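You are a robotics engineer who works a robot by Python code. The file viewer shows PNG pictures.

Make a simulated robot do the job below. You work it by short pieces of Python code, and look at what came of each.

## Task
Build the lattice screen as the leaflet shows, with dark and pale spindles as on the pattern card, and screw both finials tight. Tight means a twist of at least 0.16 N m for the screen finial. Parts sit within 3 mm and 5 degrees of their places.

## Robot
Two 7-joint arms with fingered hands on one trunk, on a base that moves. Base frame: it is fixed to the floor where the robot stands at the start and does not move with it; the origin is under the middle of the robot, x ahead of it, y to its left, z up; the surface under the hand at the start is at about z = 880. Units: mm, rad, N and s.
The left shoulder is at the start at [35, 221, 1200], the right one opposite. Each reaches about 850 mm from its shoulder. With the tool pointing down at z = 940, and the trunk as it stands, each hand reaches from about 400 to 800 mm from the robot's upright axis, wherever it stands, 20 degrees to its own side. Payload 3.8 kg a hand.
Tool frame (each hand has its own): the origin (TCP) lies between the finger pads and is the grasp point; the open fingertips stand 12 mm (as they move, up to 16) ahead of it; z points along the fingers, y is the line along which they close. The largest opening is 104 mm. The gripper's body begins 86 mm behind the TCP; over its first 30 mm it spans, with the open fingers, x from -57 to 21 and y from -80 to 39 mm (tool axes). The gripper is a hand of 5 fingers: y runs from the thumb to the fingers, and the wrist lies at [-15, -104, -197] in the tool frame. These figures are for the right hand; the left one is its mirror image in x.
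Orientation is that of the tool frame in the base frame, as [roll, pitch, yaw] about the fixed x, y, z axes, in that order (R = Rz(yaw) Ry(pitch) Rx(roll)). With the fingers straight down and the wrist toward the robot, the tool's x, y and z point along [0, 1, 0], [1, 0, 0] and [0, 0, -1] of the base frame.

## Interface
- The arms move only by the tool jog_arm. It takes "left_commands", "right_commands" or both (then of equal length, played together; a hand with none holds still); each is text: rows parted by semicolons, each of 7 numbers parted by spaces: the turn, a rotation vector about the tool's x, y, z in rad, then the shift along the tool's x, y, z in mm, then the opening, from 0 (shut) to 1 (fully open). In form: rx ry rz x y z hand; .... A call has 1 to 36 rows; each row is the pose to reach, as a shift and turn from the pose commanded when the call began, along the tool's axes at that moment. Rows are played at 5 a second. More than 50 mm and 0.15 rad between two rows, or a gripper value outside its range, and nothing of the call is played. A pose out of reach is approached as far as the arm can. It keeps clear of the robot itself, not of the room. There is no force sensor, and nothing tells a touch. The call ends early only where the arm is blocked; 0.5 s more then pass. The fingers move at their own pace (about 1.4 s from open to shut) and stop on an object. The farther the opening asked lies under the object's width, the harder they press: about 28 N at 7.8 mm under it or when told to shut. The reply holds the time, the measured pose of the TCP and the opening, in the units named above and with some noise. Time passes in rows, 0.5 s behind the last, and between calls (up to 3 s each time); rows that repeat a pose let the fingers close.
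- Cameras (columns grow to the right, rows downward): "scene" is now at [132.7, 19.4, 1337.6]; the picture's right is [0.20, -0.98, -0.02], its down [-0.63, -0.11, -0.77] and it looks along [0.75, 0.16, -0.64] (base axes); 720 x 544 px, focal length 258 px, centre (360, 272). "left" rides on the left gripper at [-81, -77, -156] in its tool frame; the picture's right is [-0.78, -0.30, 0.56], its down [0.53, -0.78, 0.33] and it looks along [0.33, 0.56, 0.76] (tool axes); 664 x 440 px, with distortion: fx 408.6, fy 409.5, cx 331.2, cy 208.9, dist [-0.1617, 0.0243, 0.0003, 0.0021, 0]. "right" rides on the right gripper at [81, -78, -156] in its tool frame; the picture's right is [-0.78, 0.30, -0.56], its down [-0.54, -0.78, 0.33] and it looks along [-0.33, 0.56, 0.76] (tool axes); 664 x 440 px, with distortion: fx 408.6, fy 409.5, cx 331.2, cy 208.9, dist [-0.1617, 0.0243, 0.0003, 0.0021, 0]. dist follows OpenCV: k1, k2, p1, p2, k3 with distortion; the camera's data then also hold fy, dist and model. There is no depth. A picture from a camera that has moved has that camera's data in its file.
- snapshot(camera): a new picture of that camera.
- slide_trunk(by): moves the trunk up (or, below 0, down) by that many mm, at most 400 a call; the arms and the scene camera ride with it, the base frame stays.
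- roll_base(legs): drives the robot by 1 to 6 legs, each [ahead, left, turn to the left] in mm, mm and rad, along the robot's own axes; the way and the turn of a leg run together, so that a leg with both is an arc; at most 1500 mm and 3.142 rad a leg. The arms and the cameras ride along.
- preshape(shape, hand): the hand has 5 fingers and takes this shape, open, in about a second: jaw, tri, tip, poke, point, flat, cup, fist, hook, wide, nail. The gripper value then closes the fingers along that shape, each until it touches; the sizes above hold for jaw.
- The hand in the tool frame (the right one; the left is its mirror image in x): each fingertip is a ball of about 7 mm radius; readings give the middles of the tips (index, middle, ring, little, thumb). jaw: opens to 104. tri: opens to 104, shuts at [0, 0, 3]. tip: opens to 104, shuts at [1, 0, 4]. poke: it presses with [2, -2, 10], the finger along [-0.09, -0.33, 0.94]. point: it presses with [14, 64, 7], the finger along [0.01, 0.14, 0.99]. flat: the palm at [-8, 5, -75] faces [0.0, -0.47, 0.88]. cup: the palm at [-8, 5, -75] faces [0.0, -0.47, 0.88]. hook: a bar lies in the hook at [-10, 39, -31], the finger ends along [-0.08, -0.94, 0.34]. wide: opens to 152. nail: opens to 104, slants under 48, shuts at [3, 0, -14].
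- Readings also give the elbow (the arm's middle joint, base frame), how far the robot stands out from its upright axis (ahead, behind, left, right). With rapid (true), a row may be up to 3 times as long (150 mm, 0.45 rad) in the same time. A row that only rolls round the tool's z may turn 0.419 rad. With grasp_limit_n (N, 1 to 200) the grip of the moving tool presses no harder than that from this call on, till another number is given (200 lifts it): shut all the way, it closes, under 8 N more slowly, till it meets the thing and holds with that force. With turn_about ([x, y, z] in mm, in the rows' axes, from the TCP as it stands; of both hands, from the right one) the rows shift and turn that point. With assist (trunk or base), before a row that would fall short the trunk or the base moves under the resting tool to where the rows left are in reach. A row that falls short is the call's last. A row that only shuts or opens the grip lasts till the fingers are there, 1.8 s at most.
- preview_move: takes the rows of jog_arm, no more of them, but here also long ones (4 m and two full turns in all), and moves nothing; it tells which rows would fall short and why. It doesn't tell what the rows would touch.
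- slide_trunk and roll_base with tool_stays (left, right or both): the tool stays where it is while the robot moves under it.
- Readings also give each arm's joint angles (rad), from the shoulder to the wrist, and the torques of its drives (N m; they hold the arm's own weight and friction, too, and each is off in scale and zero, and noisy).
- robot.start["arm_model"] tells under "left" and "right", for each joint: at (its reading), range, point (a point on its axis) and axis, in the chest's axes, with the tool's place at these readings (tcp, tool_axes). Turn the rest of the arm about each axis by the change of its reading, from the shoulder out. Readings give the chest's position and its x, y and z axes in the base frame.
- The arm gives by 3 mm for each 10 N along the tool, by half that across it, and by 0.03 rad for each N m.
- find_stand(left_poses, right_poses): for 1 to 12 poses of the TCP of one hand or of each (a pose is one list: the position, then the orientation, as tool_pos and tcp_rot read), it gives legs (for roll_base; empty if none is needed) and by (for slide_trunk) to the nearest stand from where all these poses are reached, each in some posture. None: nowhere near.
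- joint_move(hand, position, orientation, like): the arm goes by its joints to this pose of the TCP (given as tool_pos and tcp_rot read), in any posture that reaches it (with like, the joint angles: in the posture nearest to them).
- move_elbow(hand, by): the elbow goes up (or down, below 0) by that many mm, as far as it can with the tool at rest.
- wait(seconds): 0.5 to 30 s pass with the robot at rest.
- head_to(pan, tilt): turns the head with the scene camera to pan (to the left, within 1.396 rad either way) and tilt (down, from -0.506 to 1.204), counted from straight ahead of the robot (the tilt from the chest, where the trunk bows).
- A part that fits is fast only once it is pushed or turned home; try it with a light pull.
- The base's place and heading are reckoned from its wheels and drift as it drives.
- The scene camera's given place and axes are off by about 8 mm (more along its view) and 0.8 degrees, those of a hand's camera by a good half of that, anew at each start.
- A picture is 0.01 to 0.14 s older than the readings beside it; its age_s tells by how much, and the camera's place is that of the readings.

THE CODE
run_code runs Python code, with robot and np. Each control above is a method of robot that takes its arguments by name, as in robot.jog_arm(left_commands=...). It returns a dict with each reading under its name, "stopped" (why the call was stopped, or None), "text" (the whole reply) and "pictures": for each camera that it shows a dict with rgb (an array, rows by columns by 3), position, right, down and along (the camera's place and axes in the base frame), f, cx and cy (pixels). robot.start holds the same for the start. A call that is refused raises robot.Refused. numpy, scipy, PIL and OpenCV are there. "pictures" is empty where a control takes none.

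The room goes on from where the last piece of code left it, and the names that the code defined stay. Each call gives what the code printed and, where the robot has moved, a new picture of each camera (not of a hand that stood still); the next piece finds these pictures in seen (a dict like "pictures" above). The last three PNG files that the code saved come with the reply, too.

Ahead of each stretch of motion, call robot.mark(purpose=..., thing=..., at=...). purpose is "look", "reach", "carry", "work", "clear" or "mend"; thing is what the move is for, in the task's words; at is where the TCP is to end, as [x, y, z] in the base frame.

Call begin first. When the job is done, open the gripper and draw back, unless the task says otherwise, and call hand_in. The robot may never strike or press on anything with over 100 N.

Request:
begin()

```text
The code runs in /workdir/runs/start0.
clock: 0.0
left_tool_pos: [462.7, 203.8, 1198.1]
left_tcp_rot: [3.141, 0.001, 1.571]
left_grip_width: 103.6
left_shape: jaw
left_fingertips: [[-6.3, 57.5, 2.6], [10.4, 58.4, 3.5], [28.2, 60.0, 0.7], [43.2, 56.2, -19.6], [0.1, -59.3, 1.8]]
left_joint angles: [1.435, 0.878, -0.675, 2.037, 1.161, -1.918, 0.845]
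left_joint torques: [12.3, 1.25, 6.4, -1.19, -0.39, 0.5, -0.08]
left_elbow: [236.1, 435.0, 1178.3]
right_tool_pos: [523.1, -207.9, 1220.1]
right_tcp_rot: [3.141, 0.0, 1.572]
right_grip_width: 103.8
right_shape: jaw
right_fingertips: [[6.8, 57.8, 2.6], [-11.2, 59.2, 4.7], [-27.9, 58.9, -0.1], [-42.9, 57.0, -19.6], [-0.3, -58.6, 2.0]]
right_joint angles: [1.616, 0.817, -0.862, 1.766, -1.991, 1.806, -2.407]
right_joint torques: [17.8, 0.53, 8.79, -0.9, -0.74, -0.58, 0.04]
right_elbow: [254.5, -420.7, 1211.0]
trunk travel left (down, up): [-275.0, 181.0]
robot x, y, heading: [0.4, -0.3, -0.005]
stands out: [599.0, 316.0, 513.0, 498.0]
chest position: [-3.6, -0.1, 1202.3]
chest axes: [[0.9961, 0.0, -0.088], [0.0, 1.0, 0.0], [0.088, 0.0, 0.9961]]
head pan, tilt: [0.201, 0.611]
at 0 s; pictures: scene, right, left
```

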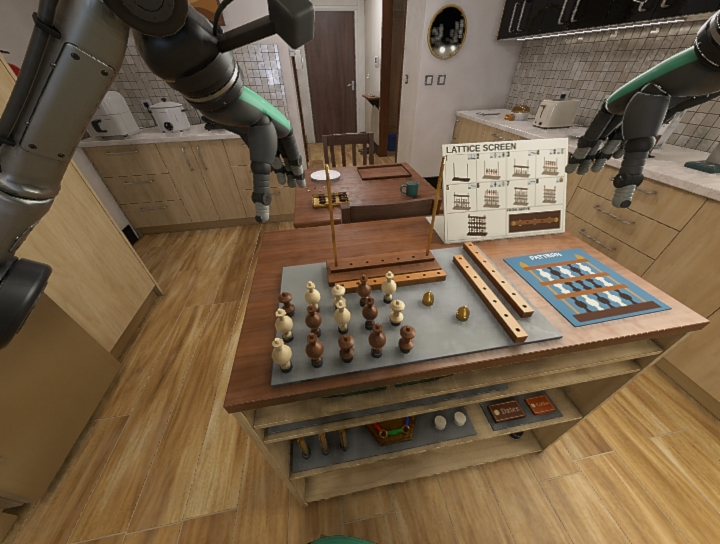

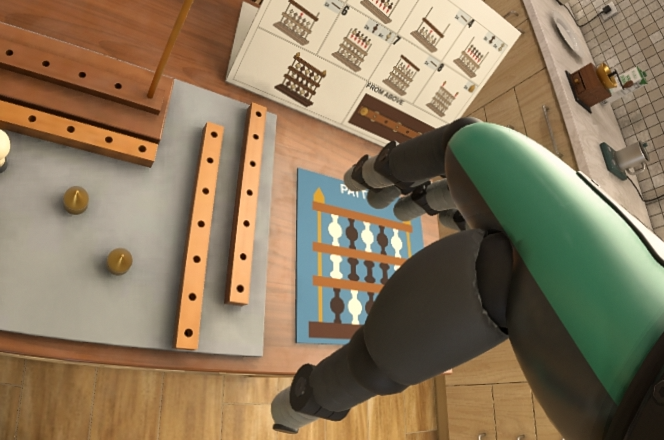

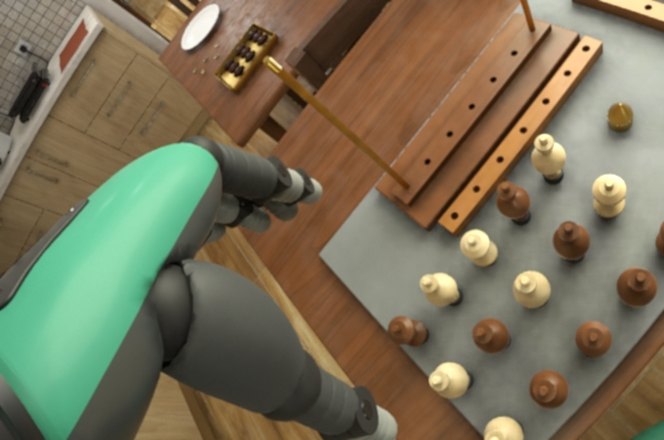

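```python
from PIL import Image
import cv2, os
print(os.getcwd())
print(robot.start.keys())
print(robot.start['text'])
P=robot.start['pictures']
for k,v in P.items():
    print(k,{a:b for a,b in v.items() if a!='rgb'})
print(robot.start['arm_model'])
def crop(img,x0,y0,x1,y1,s,name):
    c=cv2.resize(img[y0:y1,x0:x1],None,fx=s,fy=s,interpolation=cv2.INTER_CUBIC)
    Image.fromarray(c).save(name)
crop(P['scene']['rgb'],430,130,580,250,7,'a.png')
crop(P['scene']['rgb'],260,150,580,400,4,'b.png')
crop(P['right']['rgb'],210,0,540,160,4,'c.png')
```

```text
/workdir/runs/start0
dict_keys(['stopped', 'text', 'clock', 'left_tool_pos', 'left_tcp_rot', 'left_grip_width', 'left_shape', 'left_fingertips', 'left_joint angles', 'left_joint torques', 'left_elbow', 'right_tool_pos', 'right_tcp_rot', 'right_grip_width', 'right_shape', 'right_fingertips', 'right_joint angles', 'right_joint torques', 'right_elbow', 'trunk travel left (down, up)', 'robot x, y, heading', 'stands out', 'chest position', 'chest axes', 'head pan, tilt', 'pictures', 'arm_model'])
clock: 0.0
left_tool_pos: [462.7, 203.8, 1198.1]
left_tcp_rot: [3.141, 0.001, 1.571]
left_grip_width: 103.6
left_shape: jaw
left_fingertips: [[-6.3, 57.5, 2.6], [10.4, 58.4, 3.5], [28.2, 60.0, 0.7], [43.2, 56.2, -19.6], [0.1, -59.3, 1.8]]
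left_joint angles: [1.435, 0.878, -0.675, 2.037, 1.161, -1.918, 0.845]
left_joint torques: [12.3, 1.25, 6.4, -1.19, -0.39, 0.5, -0.08]
left_elbow: [236.1, 435.0, 1178.3]
right_tool_pos: [523.1, -207.9, 1220.1]
right_tcp_rot: [3.141, 0.0, 1.572]
right_grip_width: 103.8
right_shape: jaw
right_fingertips: [[6.8, 57.8, 2.6], [-11.2, 59.2, 4.7], [-27.9, 58.9, -0.1], [-42.9, 57.0, -19.6], [-0.3, -58.6, 2.0]]
right_joint angles: [1.616, 0.817, -0.862, 1.766, -1.991, 1.806, -2.407]
right_joint torques: [17.8, 0.53, 8.79, -0.9, -0.74, -0.58, 0.04]
right_elbow: [254.5, -420.7, 1211.0]
trunk travel left (down, up): [-275.0, 181.0]
robot x, y, heading: [0.4, -0.3, -0.005]
stands out: [599.0, 316.0, 513.0, 498.0]
chest position: [-3.6, -0.1, 1202.3]
chest axes: [[0.9961, 0.0, -0.088], [0.0, 1.0, 0.0], [0.088, 0.0, 0.9961]]
head pan, tilt: [0.201, 0.611]
scene {'position': array([ 132.7,   19.4, 1337.6]), 'right': array([ 0.1992, -0.9798, -0.0176]), 'down': array([-0.6317, -0.1147, -0.7667]), 'along': array([ 0.7491,  0.1638, -0.6418]), 'f': 258.5, 'cx': 360.0, 'cy': 272.0, 'age_s': 0.052}
right {'position': array([ 446.8, -126.6, 1374.4]), 'right': array([ 0.2959, -0.776 ,  0.5571]), 'down': array([-0.7769, -0.5348, -0.3322]), 'along': array([ 0.5557, -0.3346, -0.7611]), 'f': 408.6, 'cx': 331.2, 'cy': 208.9, 'fy': 409.5, 'dist': array([-0.1617,  0.0243,  0.0003,  0.0021,  0.    ]), 'model': 'radial', 'age_s': 0.041}
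left {'position': array([ 384.6,  120.9, 1353.6]), 'right': array([-0.2963, -0.7762, -0.5564]), 'down': array([-0.7773,  0.5346, -0.3317]), 'along': array([ 0.5548,  0.3342, -0.7619]), 'f': 408.6, 'cx': 331.2, 'cy': 208.9, 'fy': 409.5, 'dist': array([-0.1617,  0.0243,  0.0003,  0.0021,  0.    ]), 'model': 'radial', 'age_s': 0.046}
{'left': {'at': [1.43501, 0.87773, -0.67562, 2.0375, 1.16099, -1.91899, 0.84509], 'range': [[-1.15192, 2.96706], [-0.40143, 2.56563], [-2.56563, 2.56563], [0.03491, 2.51327], [-2.86234, 2.86234], [-2.00713, 2.00713], [-3.00197, 3.00197]], 'point': [[39.7, 152.1, 0.2], [39.7, 221.1, 0.2], [95.1, 288.5, -7.3], [241.8, 433.9, -4.0], [290.9, 375.1, 73.6], [343.3, 218.3, 223.3], [380.1, 218.3, 182.4]], 'axis': [[0.0, -1.0, 0.0], [0.1351, 0.0, 0.9908], [-0.633, -0.7693, 0.0863], [0.5103, -0.4985, -0.7008], [-0.235, 0.703, -0.6712], [-0.5554, -0.6638, -0.5008], [-0.6696, 0.0, 0.7427]], 'slides': [False, False, False, False, False, False, False], 'tcp': [464.7, 203.3, 36.0], 'tool_axes': [[-0.0002, 1.0, -0.0001], [0.9961, 0.0002, 0.0878], [0.0878, -0.0001, -0.9961]]}, 'right': {'at': [1.61635, 0.81629, -0.86219, 1.7668, -1.99142, 1.80624, -2.40698], 'range': [[-1.15192, 2.96706], [-0.40143, 2.56563], [-2.56563, 2.56563], [0.03491, 2.51327], [-2.86234, 2.86234], [-2.00713, 2.00713], [-3.00197, 3.00197]], 'point': [[39.7, -152.1, 0.2], [39.7, -221.1, 0.2], [99.6, -284.9, 3.0], [255.0, -418.5, 29.4], [317.7, -368.2, 103.0], [402.3, -222.8, 249.4], [439.2, -222.8, 208.6]], 'axis': [[0.0, -1.0, 0.0], [0.0457, 0.0, -0.999], [0.6842, -0.7286, 0.0313], [-0.5084, -0.4457, 0.7368], [0.3796, 0.652, 0.6564], [-0.4979, 0.742, -0.449], [0.6696, 0.0, -0.7427]], 'slides': [False, False, False, False, False, False, False], 'tcp': [523.7, -207.8, 62.1], 'tool_axes': [[-0.0001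, 1.0, -0.0002], [0.9961, 0.0002, 0.0878], [0.0878, -0.0002, -0.9961]]}}
at 0 s; pictures: a.png, b.png, c.png
```

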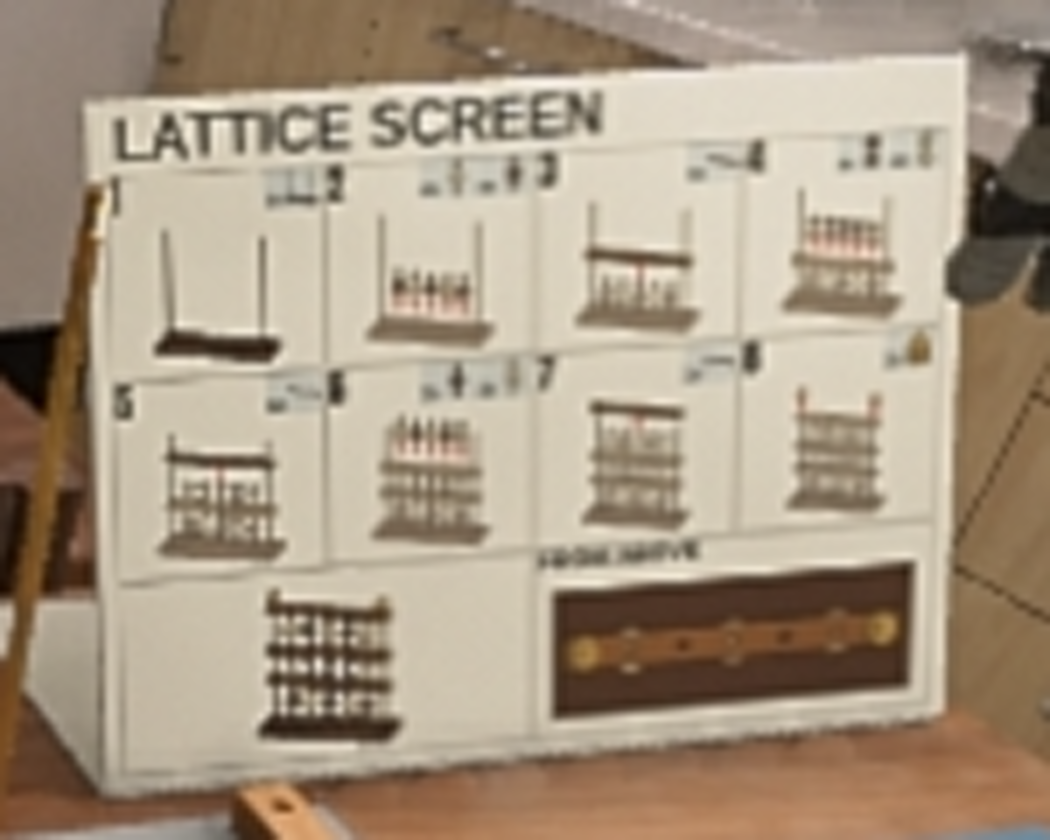

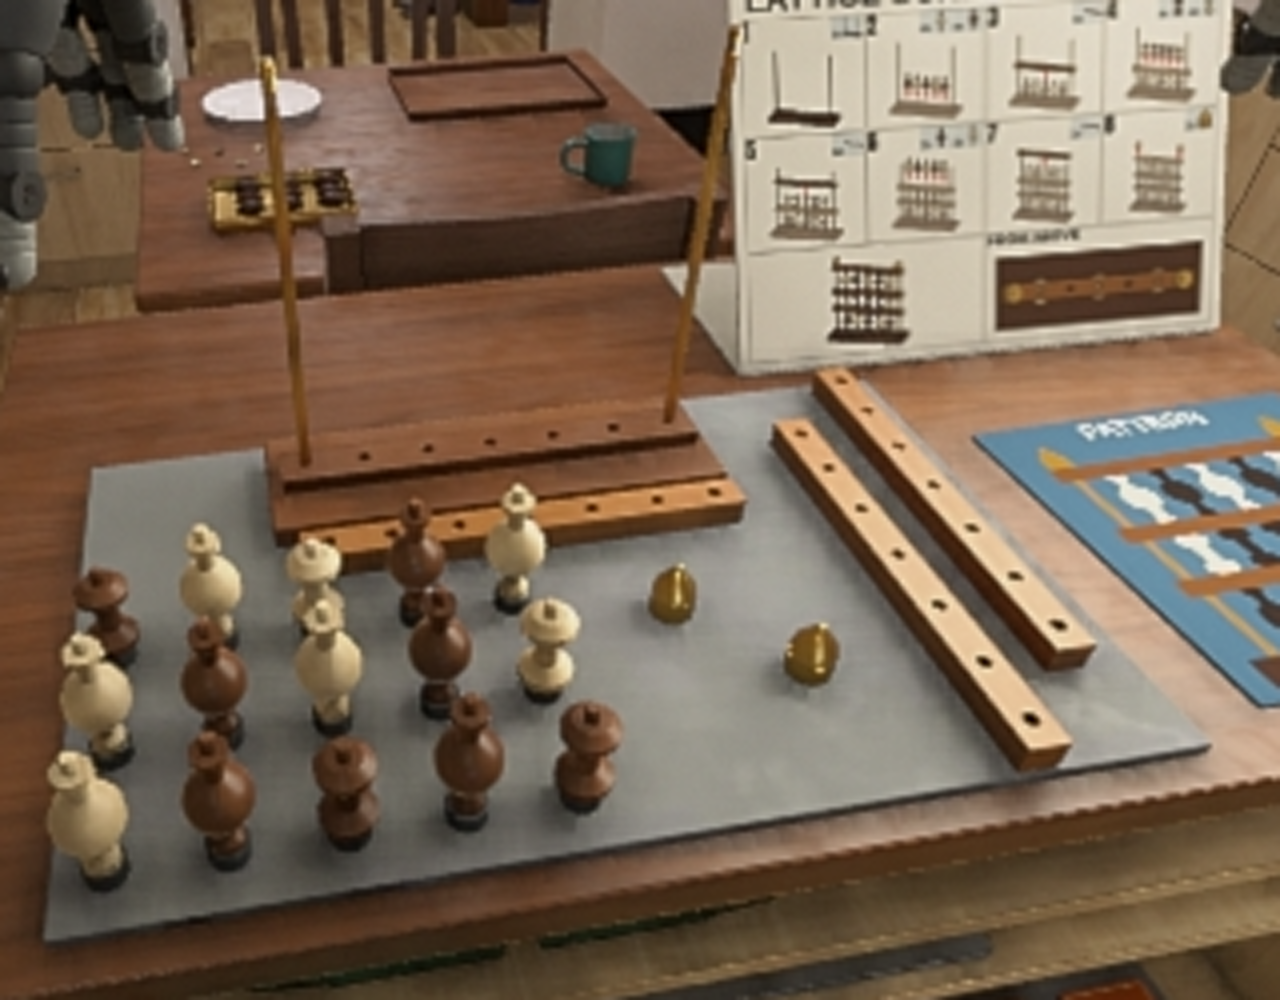

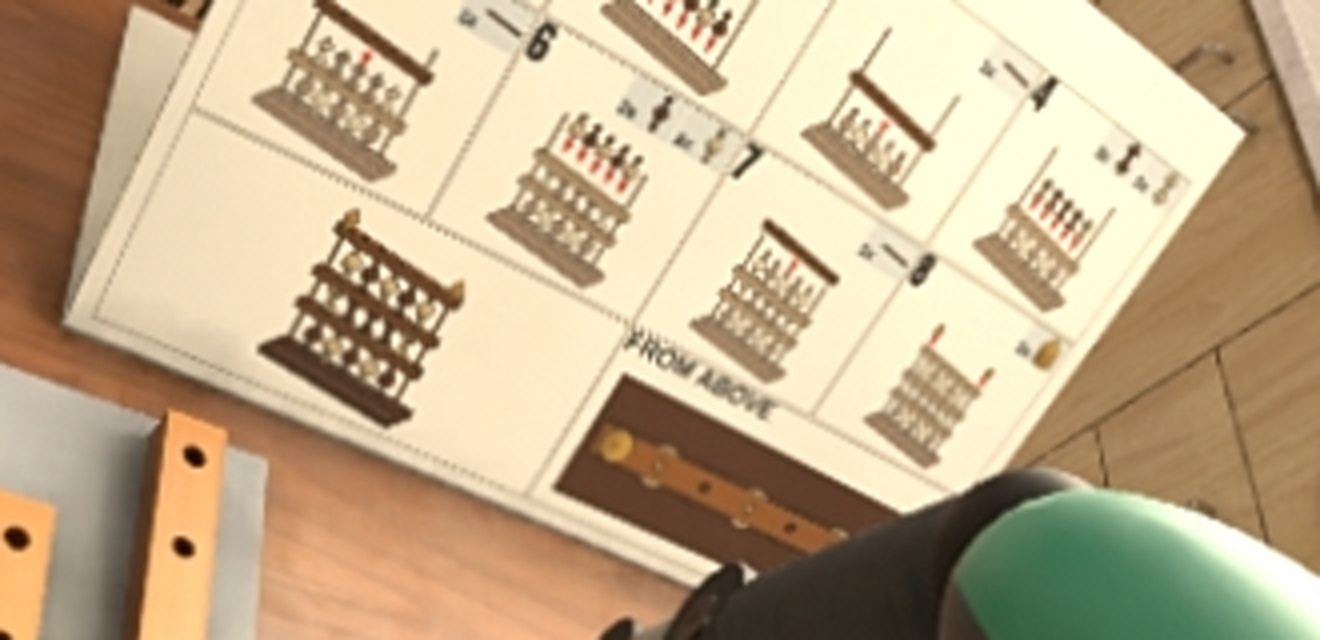

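```python
def snap(cam,n=1):
    ims=[]
    for i in range(n):
        r=robot.snapshot(camera=cam)
        p=r['pictures'][cam]
        ims.append(p['rgb'].astype(float))
    p=dict(p); p['rgb']=np.clip(np.mean(ims,0),0,255).astype(np.uint8)
    p['rd']={k:v for k,v in r.items() if k not in('pictures','text')}
    return p
S0=snap('scene',6); R0=snap('right',4); L0=snap('left',4)
print(S0['rd']['clock'],L0['rd']['clock'])
for p in (S0,R0,L0): print(p['position'],p['along'],p['right'])
H=cv2.getPerspectiveTransform(np.float32([[503,258],[581,247],[672,310],[575,327]]),np.float32([[20,20],[820,20],[820,920],[20,920]]))
Image.fromarray(cv2.warpPerspective(S0['rgb'],H,(840,940),flags=cv2.INTER_CUBIC)).save('a.png')
crop(R0['rgb'],280,150,440,360,5,'b.png')
crop(L0['rgb'],370,0,664,440,3,'c.png')
```

```text
Traceback (most recent call last):
  File "code2", line 12, in <module>
    print(S0['rd']['clock'],L0['rd']['clock'])
          ~~~~~~~~^^^^^^^^^
KeyError: 'clock'
at 0 s; pictures: none, as the robot has not moved
```

```python
print(S0['rd'])
for p in (S0,R0,L0): print(p['position'],p['along'],p['right'])
H=cv2.getPerspectiveTransform(np.float32([[503,258],[581,247],[672,310],[575,327]]),np.float32([[20,20],[820,20],[820,920],[20,920]]))
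Image.fromarray(cv2.warpPerspective(S0['rgb'],H,(840,940),flags=cv2.INTER_CUBIC)).save('a.png')
crop(R0['rgb'],280,150,440,360,5,'b.png')
crop(L0['rgb'],370,0,664,440,3,'c.png')
```

```text
{'stopped': None, 'taken': ''}
[ 132.7   19.4 1337.6] [ 0.7491  0.1638 -0.6418] [ 0.1992 -0.9798 -0.0176]
[ 446.8 -126.6 1374.4] [ 0.5557 -0.3346 -0.7611] [ 0.2959 -0.776   0.5571]
[ 384.6  120.9 1353.6] [ 0.5548  0.3342 -0.7619] [-0.2963 -0.7762 -0.5564]
at 0 s; pictures: a.png, b.png, c.png
```

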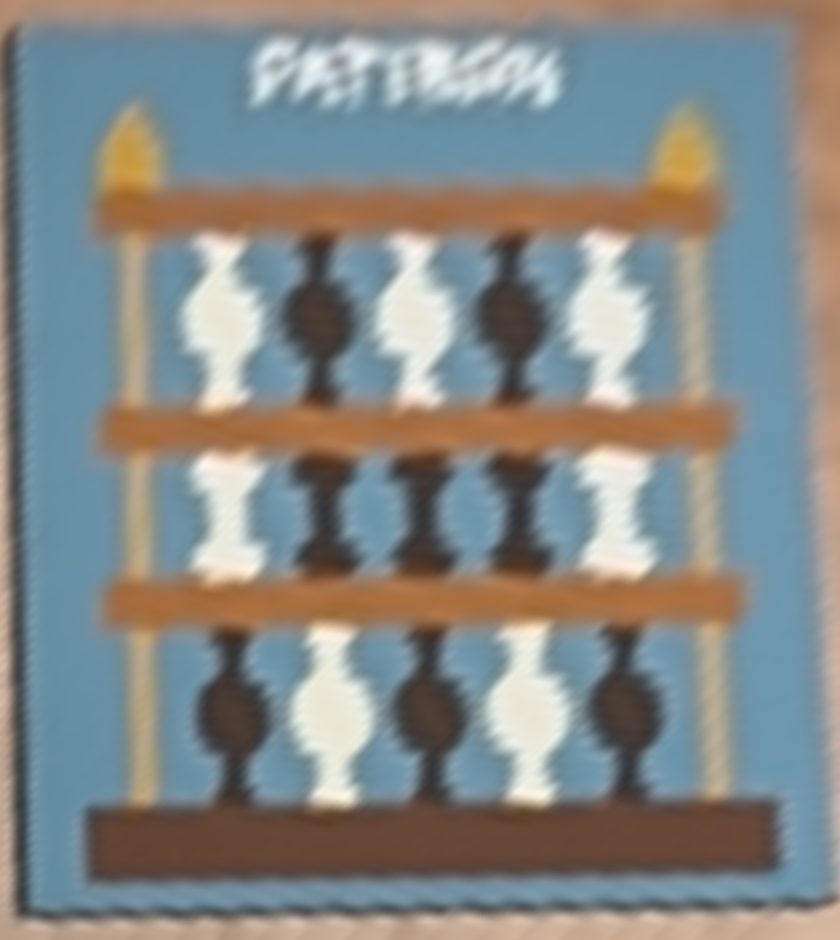

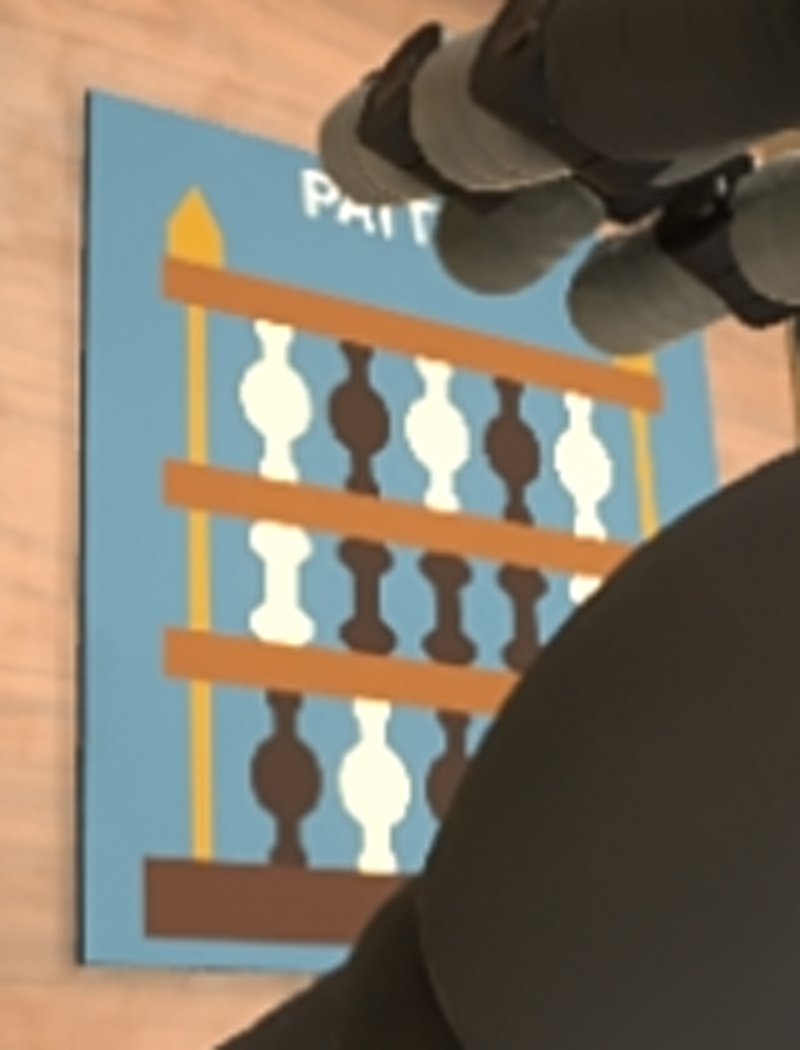

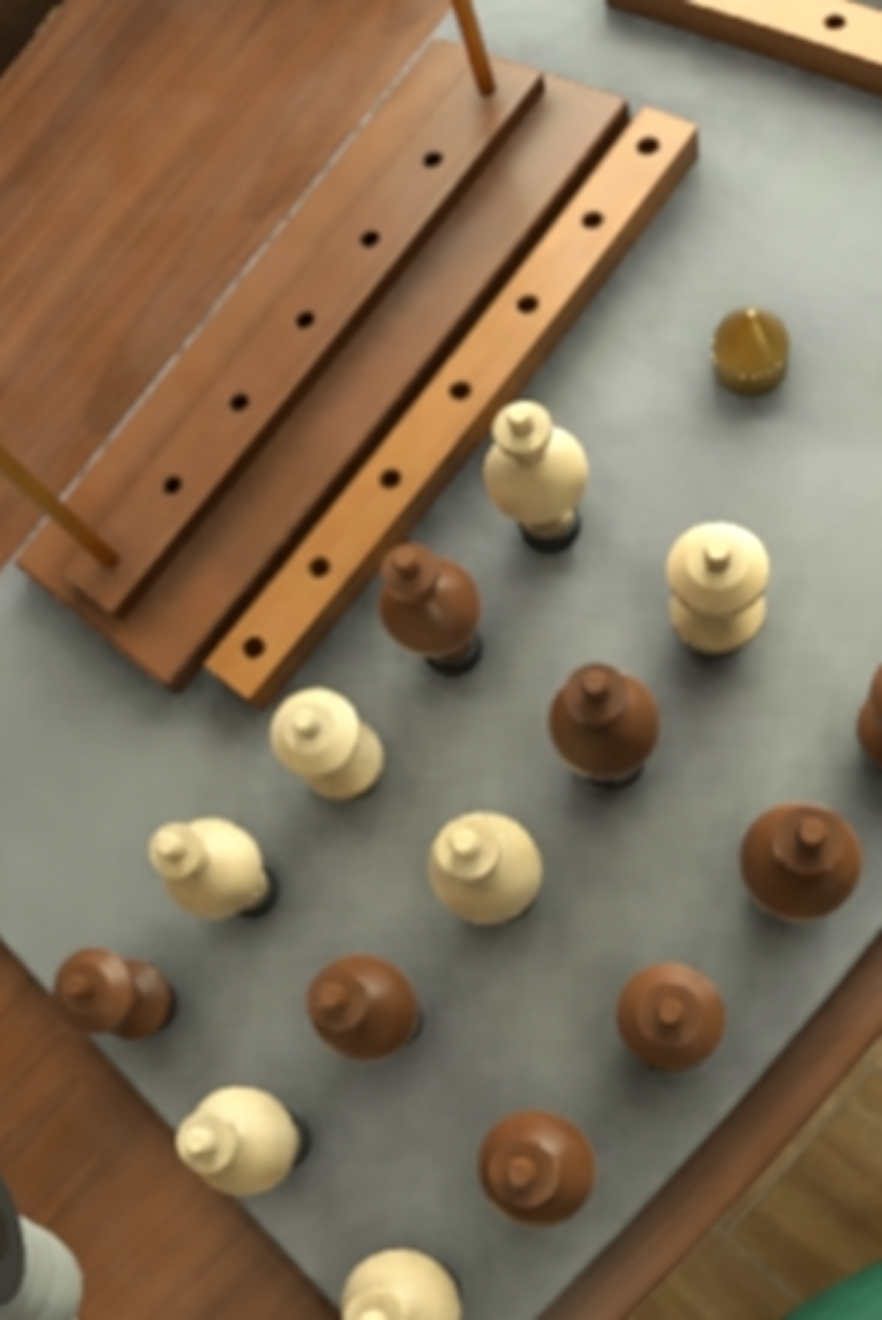

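```python
from scipy.spatial.transform import Rotation as Rot
from scipy.optimize import least_squares
np.set_printoptions(precision=2,suppress=True,linewidth=150)
def gcrop(img,x0,y0,x1,y1,s,name=None,step=10,pts=None,gamma=1.0):
    x0=max(0,int(x0));y0=max(0,int(y0));x1=min(img.shape[1],int(x1));y1=min(img.shape[0],int(y1))
    c=cv2.resize(img[y0:y1,x0:x1],None,fx=s,fy=s,interpolation=cv2.INTER_CUBIC).copy()
    if gamma!=1: c=(255*(c/255.)**gamma).astype(np.uint8)
    if step:
      for x in range((x0//step+1)*step,x1,step):
        X=int((x-x0+.5)*s); cv2.line(c,(X,0),(X,8),(0,255,255),1)
        if x%(2*step)==0: cv2.putText(c,str(x),(X-12,20),0,.4,(0,255,255),1)
      for y in range((y0//step+1)*step,y1,step):
        Y=int((y-y0+.5)*s); cv2.line(c,(0,Y),(8,Y),(0,255,255),1)
        if y%(2*step)==0: cv2.putText(c,str(y),(10,Y+4),0,.4,(0,255,255),1)
    if pts is not None:
        for p in pts:
            X=int(round((p[0]-x0+.5)*s-.5));Y=int(round((p[1]-y0+.5)*s-.5))
            cv2.drawMarker(c,(X,Y),(0,255,0),cv2.MARKER_CROSS,7,1)
    if name: Image.fromarray(c).save(name)
    return c
gcrop(S0['rgb'],310,150,460,300,8,'a.png')
gcrop(S0['rgb'],260,260,430,390,8,'b.png')
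gcrop(R0['rgb'],0,0,290,370,4,'c.png')
```

```text
at 0 s; pictures: a.png, b.png, c.png
```

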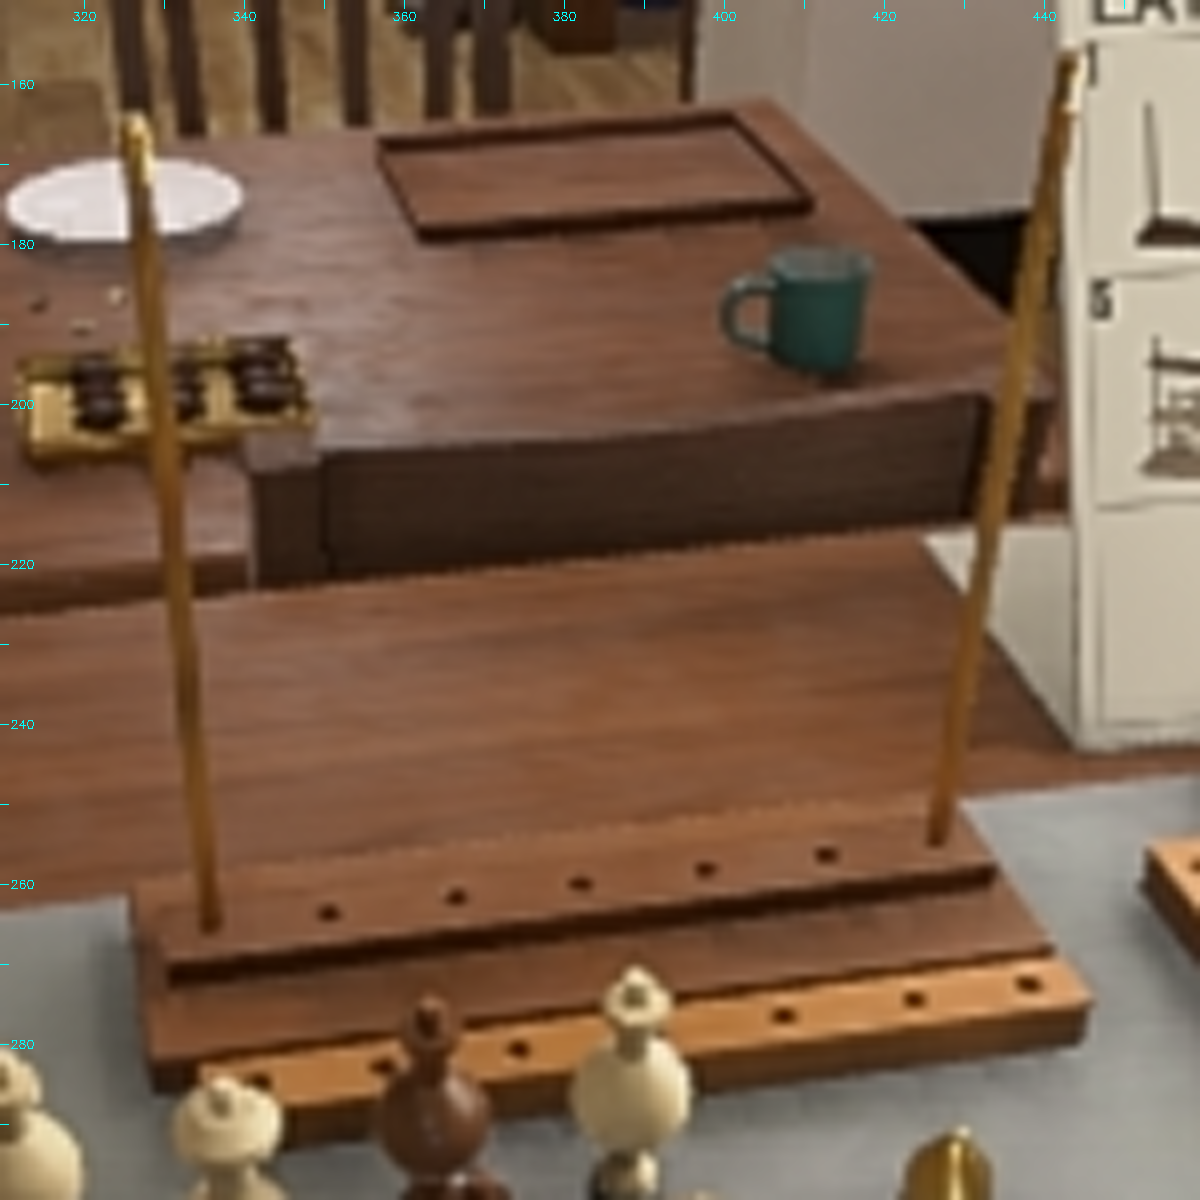

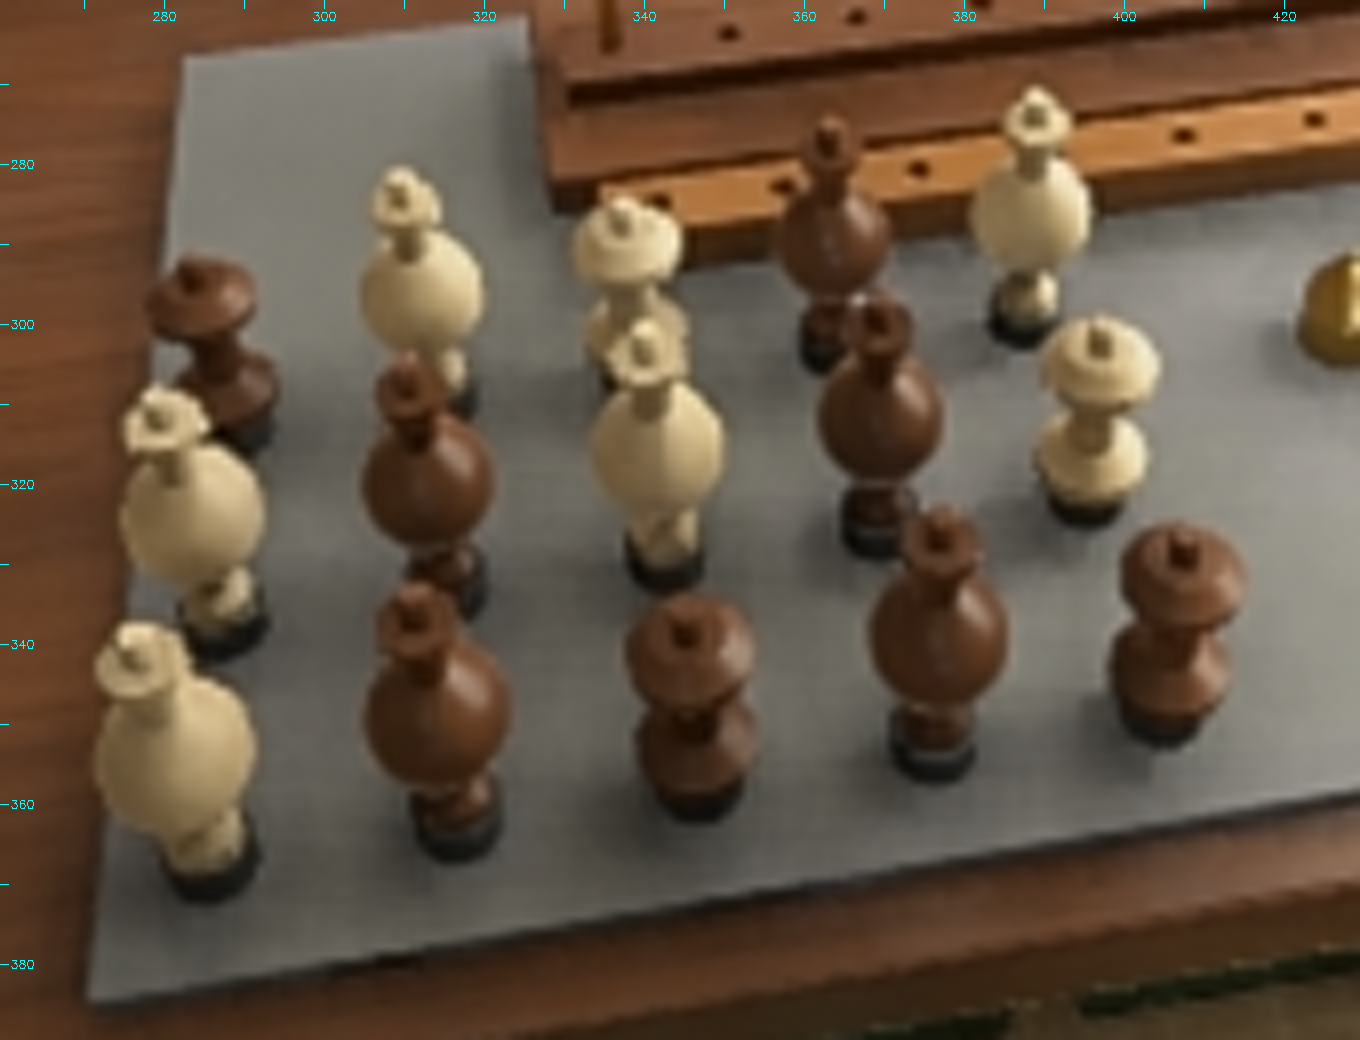

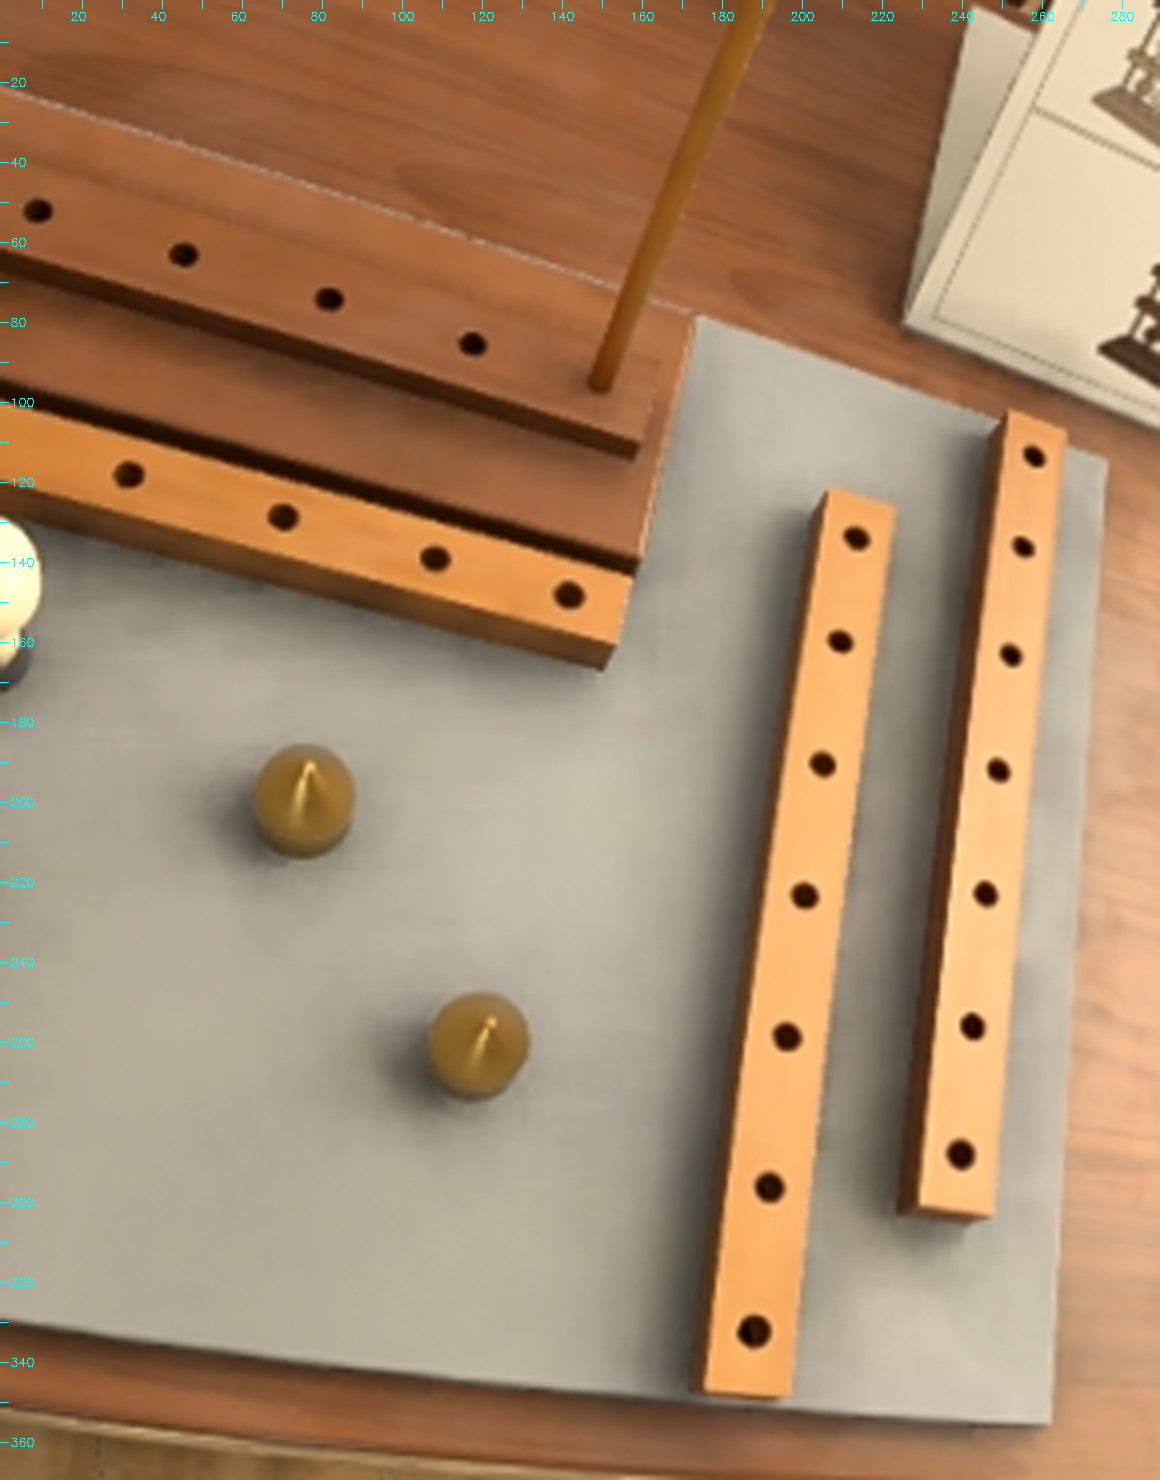

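```python
DIST=np.array([-0.1617,0.0243,0.0003,0.0021,0.])
def camR(p): return np.stack([p['right'],p['down'],p['along']],1)  # cam->base
def orth(R):
    u,s,vt=np.linalg.svd(R); return u@vt
def Kof(p): return np.array([[p['f'],0,p['cx']],[0,p.get('fy',p['f']),p['cy']],[0,0,1.]])
def projc(p,Xc):
    Xc=np.atleast_2d(Xc); x=Xc[:,0]/Xc[:,2]; y=Xc[:,1]/Xc[:,2]
    if 'dist' in p:
        k1,k2,p1,p2,k3=DIST; r2=x*x+y*y; d=1+k1*r2+k2*r2*r2
        x,y=x*d+2*p1*x*y+p2*(r2+2*x*x), y*d+p1*(r2+2*y*y)+2*p2*x*y
    return np.stack([p['f']*x+p['cx'],p.get('fy',p['f'])*y+p['cy']],1)
def proj(p,X,pose=None):
    R,t=pose if pose is not None else (orth(camR(p)),p['position'])
    return projc(p,(np.atleast_2d(X)-t)@R)
def rayc(p,uv):
    uv=np.atleast_2d(uv).astype(float)
    if 'dist' in p:
        n=cv2.undistortPointsIter(uv.reshape(-1,1,2),Kof(p),DIST,None,None,(3,50,1e-10)).reshape(-1,2)
    else: n=(uv-[p['cx'],p['cy']])/p['f']
    d=np.c_[n,np.ones(len(n))]; return d/np.linalg.norm(d,axis=1,keepdims=True)
def ray(p,uv,pose=None):
    R,t=pose if pose is not None else (orth(camR(p)),p['position'])
    return t,rayc(p,uv)@R.T
def atz(p,uv,z,pose=None):
    t,d=ray(p,uv,pose); return t+d*((z-t[2])/d[:,2])[:,None]
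def tri(obs):
    A=np.zeros((3,3));b=np.zeros(3)
    for o in obs:
        t,d=ray(*o); d=d[0]; M=np.eye(3)-np.outer(d,d); A+=M;b+=M@t
    X=np.linalg.solve(A,b)
    return X,[np.round(proj(o[0],X,*o[2:])[0]-o[1],1) for o in obs]
def hole(img,uv,r=6):
    u,v=uv
    g=img.astype(float)[...,0]
    for it in range(3):
        x0=max(0,int(round(u))-r);y0=max(0,int(round(v))-r)
        w=g[y0:int(round(v))+r+1,x0:int(round(u))+r+1]
        yy,xx=np.mgrid[y0:y0+w.shape[0],x0:x0+w.shape[1]]
        dd=np.hypot(xx-u,yy-v)
        bg=np.median(w[(dd>r-1.5)&(dd<=r+.5)]); mn=w[dd<r-1].min()
        m=np.clip((bg-w)/(bg-mn)-0.25,0,0.5)*(dd<=r)
        u,v=(m*xx).sum()/m.sum(),(m*yy).sum()/m.sum()
    return np.array([u,v]),2*np.sqrt(m.sum()*2/np.pi)
obs={'S0':{},'L0':{},'R0':{}}
VIEW={'S0':S0,'L0':L0,'R0':R0}
def addh(vn,d,r):
    for k,uv in d.items():
        c,dia=hole(VIEW[vn]['rgb'],uv,r); obs[vn][k]=c; print(vn,k,c,round(dia,1))
sa=lambda X,Y:(310+X/8-.5,150+Y/8-.5)
addh('S0',{'b1':sa(329,913),'b2':sa(457,898),'b3':sa(581,884),'b4':sa(705,870),'b5':sa(827,855),'A2':sa(518,1049),'A4':sa(784,1016),'A5':sa(915,1000),'A6':sa(1029,985)},3)
sb=lambda X,Y:(260+X/4-.5,150+Y/4-.5)
addh('S0',{'B%d'%i:sb(*q) for i,q in enumerate([(799,433),(828,468),(861,508),(897,554),(939,604),(984,661),(1031,718)])},3)
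addh('S0',{'C%d'%i:sb(*q) for i,q in enumerate([(840,380),(867,410),(898,446),(933,484),(971,527),(1015,576),(1058,625)])},3)
rc=lambda X,Y:(X/4-.5,Y/4-.5)
addh('R0',{'b2':rc(38,210),'b3':rc(184,254),'b4':rc(329,299),'b5':rc(473,344),'A3':rc(129,474),'A4':rc(283,517),'A5':rc(435,558),'A6':rc(569,595)},6)
addh('R0',{'B%d'%i:rc(*q) for i,q in enumerate([(857,538),(840,641),(823,764),(804,895),(787,1037),(769,1187),(754,1331)])},6)
addh('R0',{'C%d'%i:rc(*q) for i,q in enumerate([(1034,456),(1023,547),(1011,655),(998,770),(986,893),(973,1026),(961,1154)])},6)
lc=lambda X,Y:(370+X/3-.5,Y/3-.5)
addh('L0',{'b%d'%(i+1):lc(*q) for i,q in enumerate([(172,485),(239,402),(305,319),(369,238),(432,159)])},6)
addh('L0',{'A%d'%i:lc(*q) for i,q in enumerate([(254,647),(319,566),(390,478),(460,390),(527,304),(592,219),(648,146)])},6)
for k in sorted(set().union(*[set(o) for o in obs.values()])):
    ob=[(VIEW[v],obs[v][k]) for v in obs if k in obs[v]]
    if len(ob)>1: print(k,*tri(ob))
```

```text
S0 b1 [350.66 263.61] 2.2
S0 b2 [366.61 261.63] 2.2
S0 b3 [382.09 260.08] 2.1
S0 b4 [397.71 258.35] 2.2
S0 b5 [412.86 256.47] 2.5
S0 A2 [374.27 280.51] 2.5
S0 A4 [407.48 276.53] 2.6
S0 A5 [423.83 274.51] 2.6
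S0 A6 [438.03 272.51] 2.7
S0 B0 [459.89 257.87] 2.1
S0 B1 [466.73 266.52] 2.5
S0 B2 [474.8  276.59] 2.5
S0 B3 [484.11 288.1 ] 2.4
S0 B4 [494.25 300.69] 2.8
S0 B5 [505.58 314.97] 3.0
S0 B6 [517.37 329.31] 3.3
S0 C0 [470.17 244.35] 2.4
S0 C1 [476.32 252.19] 2.0
S0 C2 [484.11 261.08] 2.1
S0 C3 [492.81 270.65] 2.4
S0 C4 [502.56 281.52] 2.6
S0 C5 [513.29 293.54] 2.9
S0 C6 [524.13 305.74] 3.1
R0 b2 [ 9.11 52.35] 6.3
R0 b3 [45.52 63.27] 6.3
R0 b4 [81.94 74.39] 6.2
R0 b5 [117.76  85.61] 6.1
R0 A3 [ 31.9  118.34] 6.9
R0 A4 [ 70.4  128.83] 6.9
R0 A5 [108.34 139.26] 6.7
R0 A6 [141.83 148.39] 7.0
R0 B0 [213.69 134.12] 5.8
R0 B1 [209.63 159.99] 5.7
R0 B2 [205.26 190.63] 6.1
R0 B3 [200.73 223.53] 6.5
R0 B4 [196.31 258.8 ] 6.9
R0 B5 [191.94 296.41] 7.2
R0 B6 [188.08 332.43] 8.0
R0 C0 [258.11 113.71] 5.1
R0 C1 [255.39 136.33] 5.0
R0 C2 [252.29 163.38] 5.1
R0 C3 [249.15 192.19] 5.5
R0 C4 [246.   223.06] 5.9
R0 C5 [242.68 256.25] 6.2
R0 C6 [239.77 288.22] 7.0
L0 b1 [427.06 161.3 ] 5.3
L0 b2 [449.33 133.65] 5.4
L0 b3 [471.28 106.17] 5.2
L0 b4 [492.79  79.2 ] 5.2
L0 b5 [513.69  52.77] 5.1
L0 A0 [454.12 215.38] 6.7
L0 A1 [476.02 188.62] 6.2
L0 A2 [499.69 159.15] 6.2
L0 A3 [522.96 129.77] 6.1
L0 A4 [545.37 100.97] 6.0
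L0 A5 [567.01  72.86] 5.8
L0 A6 [585.51  48.22] 6.1
A2 [648.21  91.47 872.95] [array([ 0.7, -0.2]), array([-0.8,  1.3])]
A3 [649.1   51.13 909.45] [array([-2.4, -2.1]), array([-1.2,  3.1])]
A4 [672.28   9.16 888.76] [array([-0.5, -2.9]), array([-2.9,  3. ]), array([2.4, 7.6])]
A5 [688.58 -33.69 888.79] [array([-0.4, -2.9]), array([-3.2,  3.2]), array([2.2, 7.4])]
A6 [703.63 -72.13 888.81] [array([-0.1, -2.8]), array([-3.6,  3.4]), array([1.7, 7. ])]
B0 [ 801.46 -136.25  869.99] [array([-1.9, -1.2]), array([2. , 4.1])]
B1 [ 760.52 -151.4   870.78] [array([-2. , -1.2]), array([2.1, 4. ])]
B2 [ 715.3  -167.69  872.82] [array([-1.9, -1. ]), array([2. , 3.5])]
B3 [ 670.1  -184.35  874.41] [array([-2., -1.]), array([2.1, 3.4])]
B4 [ 625.1  -200.62  876.53] [array([-2. , -0.9]), array([2.1, 3.1])]
B5 [ 580.4  -216.88  878.16] [array([-1.9, -0.8]), array([2. , 2.7])]
B6 [ 539.64 -231.4   880.89] [array([-2. , -0.8]), array([1.9, 2.6])]
C0 [ 885.3  -175.67  867.72] [array([-1.8, -1.1]), array([1.8, 3.8])]
C1 [ 847.34 -190.54  864.74] [array([-1.8, -1. ]), array([1.8, 3.5])]
C2 [ 801.05 -206.46  866.28] [array([-1.7, -0.9]), array([1.8, 3.1])]
C3 [ 754.32 -222.04  869.29] [array([-1.7, -0.8]), array([1.7, 2.8])]
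C4 [ 708.57 -238.04  871.02] [array([-1.7, -0.7]), array([1.8, 2.7])]
C5 [ 662.47 -253.59  873.36] [array([-1.7, -0.6]), array([1.7, 2.4])]
C6 [ 621.08 -267.81  875.15] [array([-1.7, -0.6]), array([1.7, 2.2])]
b1 [707.56 171.17 873.5 ] [array([ 0.4, -0.1]), array([-0.5,  0.7])]
b2 [706.26 127.51 897.91] [array([-0.9, -3. ]), array([-1.6,  2.6]), array([2.8, 7.7])]
b3 [722.74  84.96 897.35] [array([-0.6, -3.1]), array([-2.1,  3.2]), array([2.7, 7.7])]
b4 [739.01  41.99 897.41] [array([-0.6, -3.1]), array([-2.3,  3.4]), array([2.5, 7.7])]
b5 [755.19  -0.74 897.73] [array([-0.3, -3.1]), array([-2.6,  3.7]), array([2.1, 7.5])]
at 0 s; pictures: none, as the robot has not moved
```

```python
def Rz(a): return Rot.from_euler('z',a).as_matrix()
def holes_line(c,ang,pitch,end,n7=True):
    s=np.array([-2*pitch-end,-2*pitch,-pitch,0,pitch,2*pitch,2*pitch+end])
    return np.asarray(c)+np.outer(s,[np.cos(ang),np.sin(ang),0])
def campose0(p,d):
    R=orth(camR(p)); return R@Rot.from_rotvec(d[:3]).as_matrix(), p['position']+R@d[3:]
def model0(x):
    pitch,end,zr,zb=x[18:22]
    pts={}
    for j,n in enumerate('ABCb'):
        cx,cy,a=x[22+3*j:25+3*j]
        for i,X in enumerate(holes_line([cx,cy,zb if n=='b' else zr],a,pitch,end)): pts[n+str(i)]=X
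    return pts
def res0(x):
    pts=model0(x); r=[]
    for j,v in enumerate(['S0','L0','R0']):
        d=x[6*j:6*j+6]; pose=campose0(VIEW[v],d)
        for k,uv in obs[v].items(): r+=list((proj(VIEW[v],pts[k],pose)[0]-uv)/0.15)
        sc=1 if v=='S0' else .55
        r+=list(d[:3]/(np.radians(.8)*sc/1.3))+list(d[3:]/(6*sc))
    return np.array(r)
x0=np.r_[np.zeros(18),46,42,895,905, 656,52,-1.2, 670,-184,-2.8, 754,-222,-2.8, 722,85,-1.2]
s=least_squares(res0,x0); x=s.x
print(s.cost,len(s.fun)); print(np.degrees(x[:18].reshape(3,6)[:,:3]),x[:18].reshape(3,6)[:,3:]); print(x[18:22]); print(x[22:].reshape(4,3), np.degrees(x[22:].reshape(4,3)[:,2]))
print(np.sqrt(np.diag(np.linalg.inv(s.jac.T@s.jac))))
PS=campose0(S0,x[0:6]);PL=campose0(L0,x[6:12]);PR=campose0(R0,x[12:18])
X0=x.copy()
print('table corners',atz(S0,[[222,404],[706,322],[262,232]],880,PS))
print('mat',atz(S0,[[270.3,384],[562,336],[282,266]],883,PS))
print('leaflet',atz(S0,[[444,243],[565,232],[425,216]],880,PS))
print('rod top L',tri([(S0,sa(135,118),PS),(L0,(267,59),PL)]))
```

```text
23.951289423144452 132
[[ 0.97 -0.04  0.19]
 [-0.02  0.1  -0.22]
 [ 0.14 -0.18  0.03]] [[-1.28 -7.98 -3.75]
 [-1.73 -1.83  3.27]
 [-0.71  4.96 -0.5 ]]
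[ 44.1   40.09 911.4  921.24]
[[ 647.25   51.69   -1.2 ]
 [ 651.05 -175.62   -2.78]
 [ 725.78 -209.73   -2.79]
 [ 710.52   83.45   -1.2 ]] [ -68.94 -159.07 -159.89  -69.01]
[0.   0.   0.   2.99 3.51 3.32 0.   0.   0.   2.68 2.56 2.36 0.   0.   0.   2.87 2.43 2.43 0.66 0.61 7.17 7.09 4.71 2.71 0.   4.79 3.68 0.   5.81
 4.16 0.   5.62 2.98 0.  ]
table corners [[ 289.75  312.28  880.  ]
 [ 657.26 -652.99  880.  ]
 [ 861.28  537.5   880.  ]]
mat [[ 338.82  242.98  883.  ]
 [ 555.42 -325.45  883.  ]
 [ 681.89  376.99  883.  ]]
leaflet [[ 894.18  -97.9   880.  ]
 [1033.73 -506.53  880.  ]
 [1079.35  -35.52  880.  ]]
rod top L (array([ 661.04,  201.15, 1185.82]), [array([-0.1,  0. ]), array([ 0.1, -0.2])])
at 0 s; pictures: none, as the robot has not moved
```

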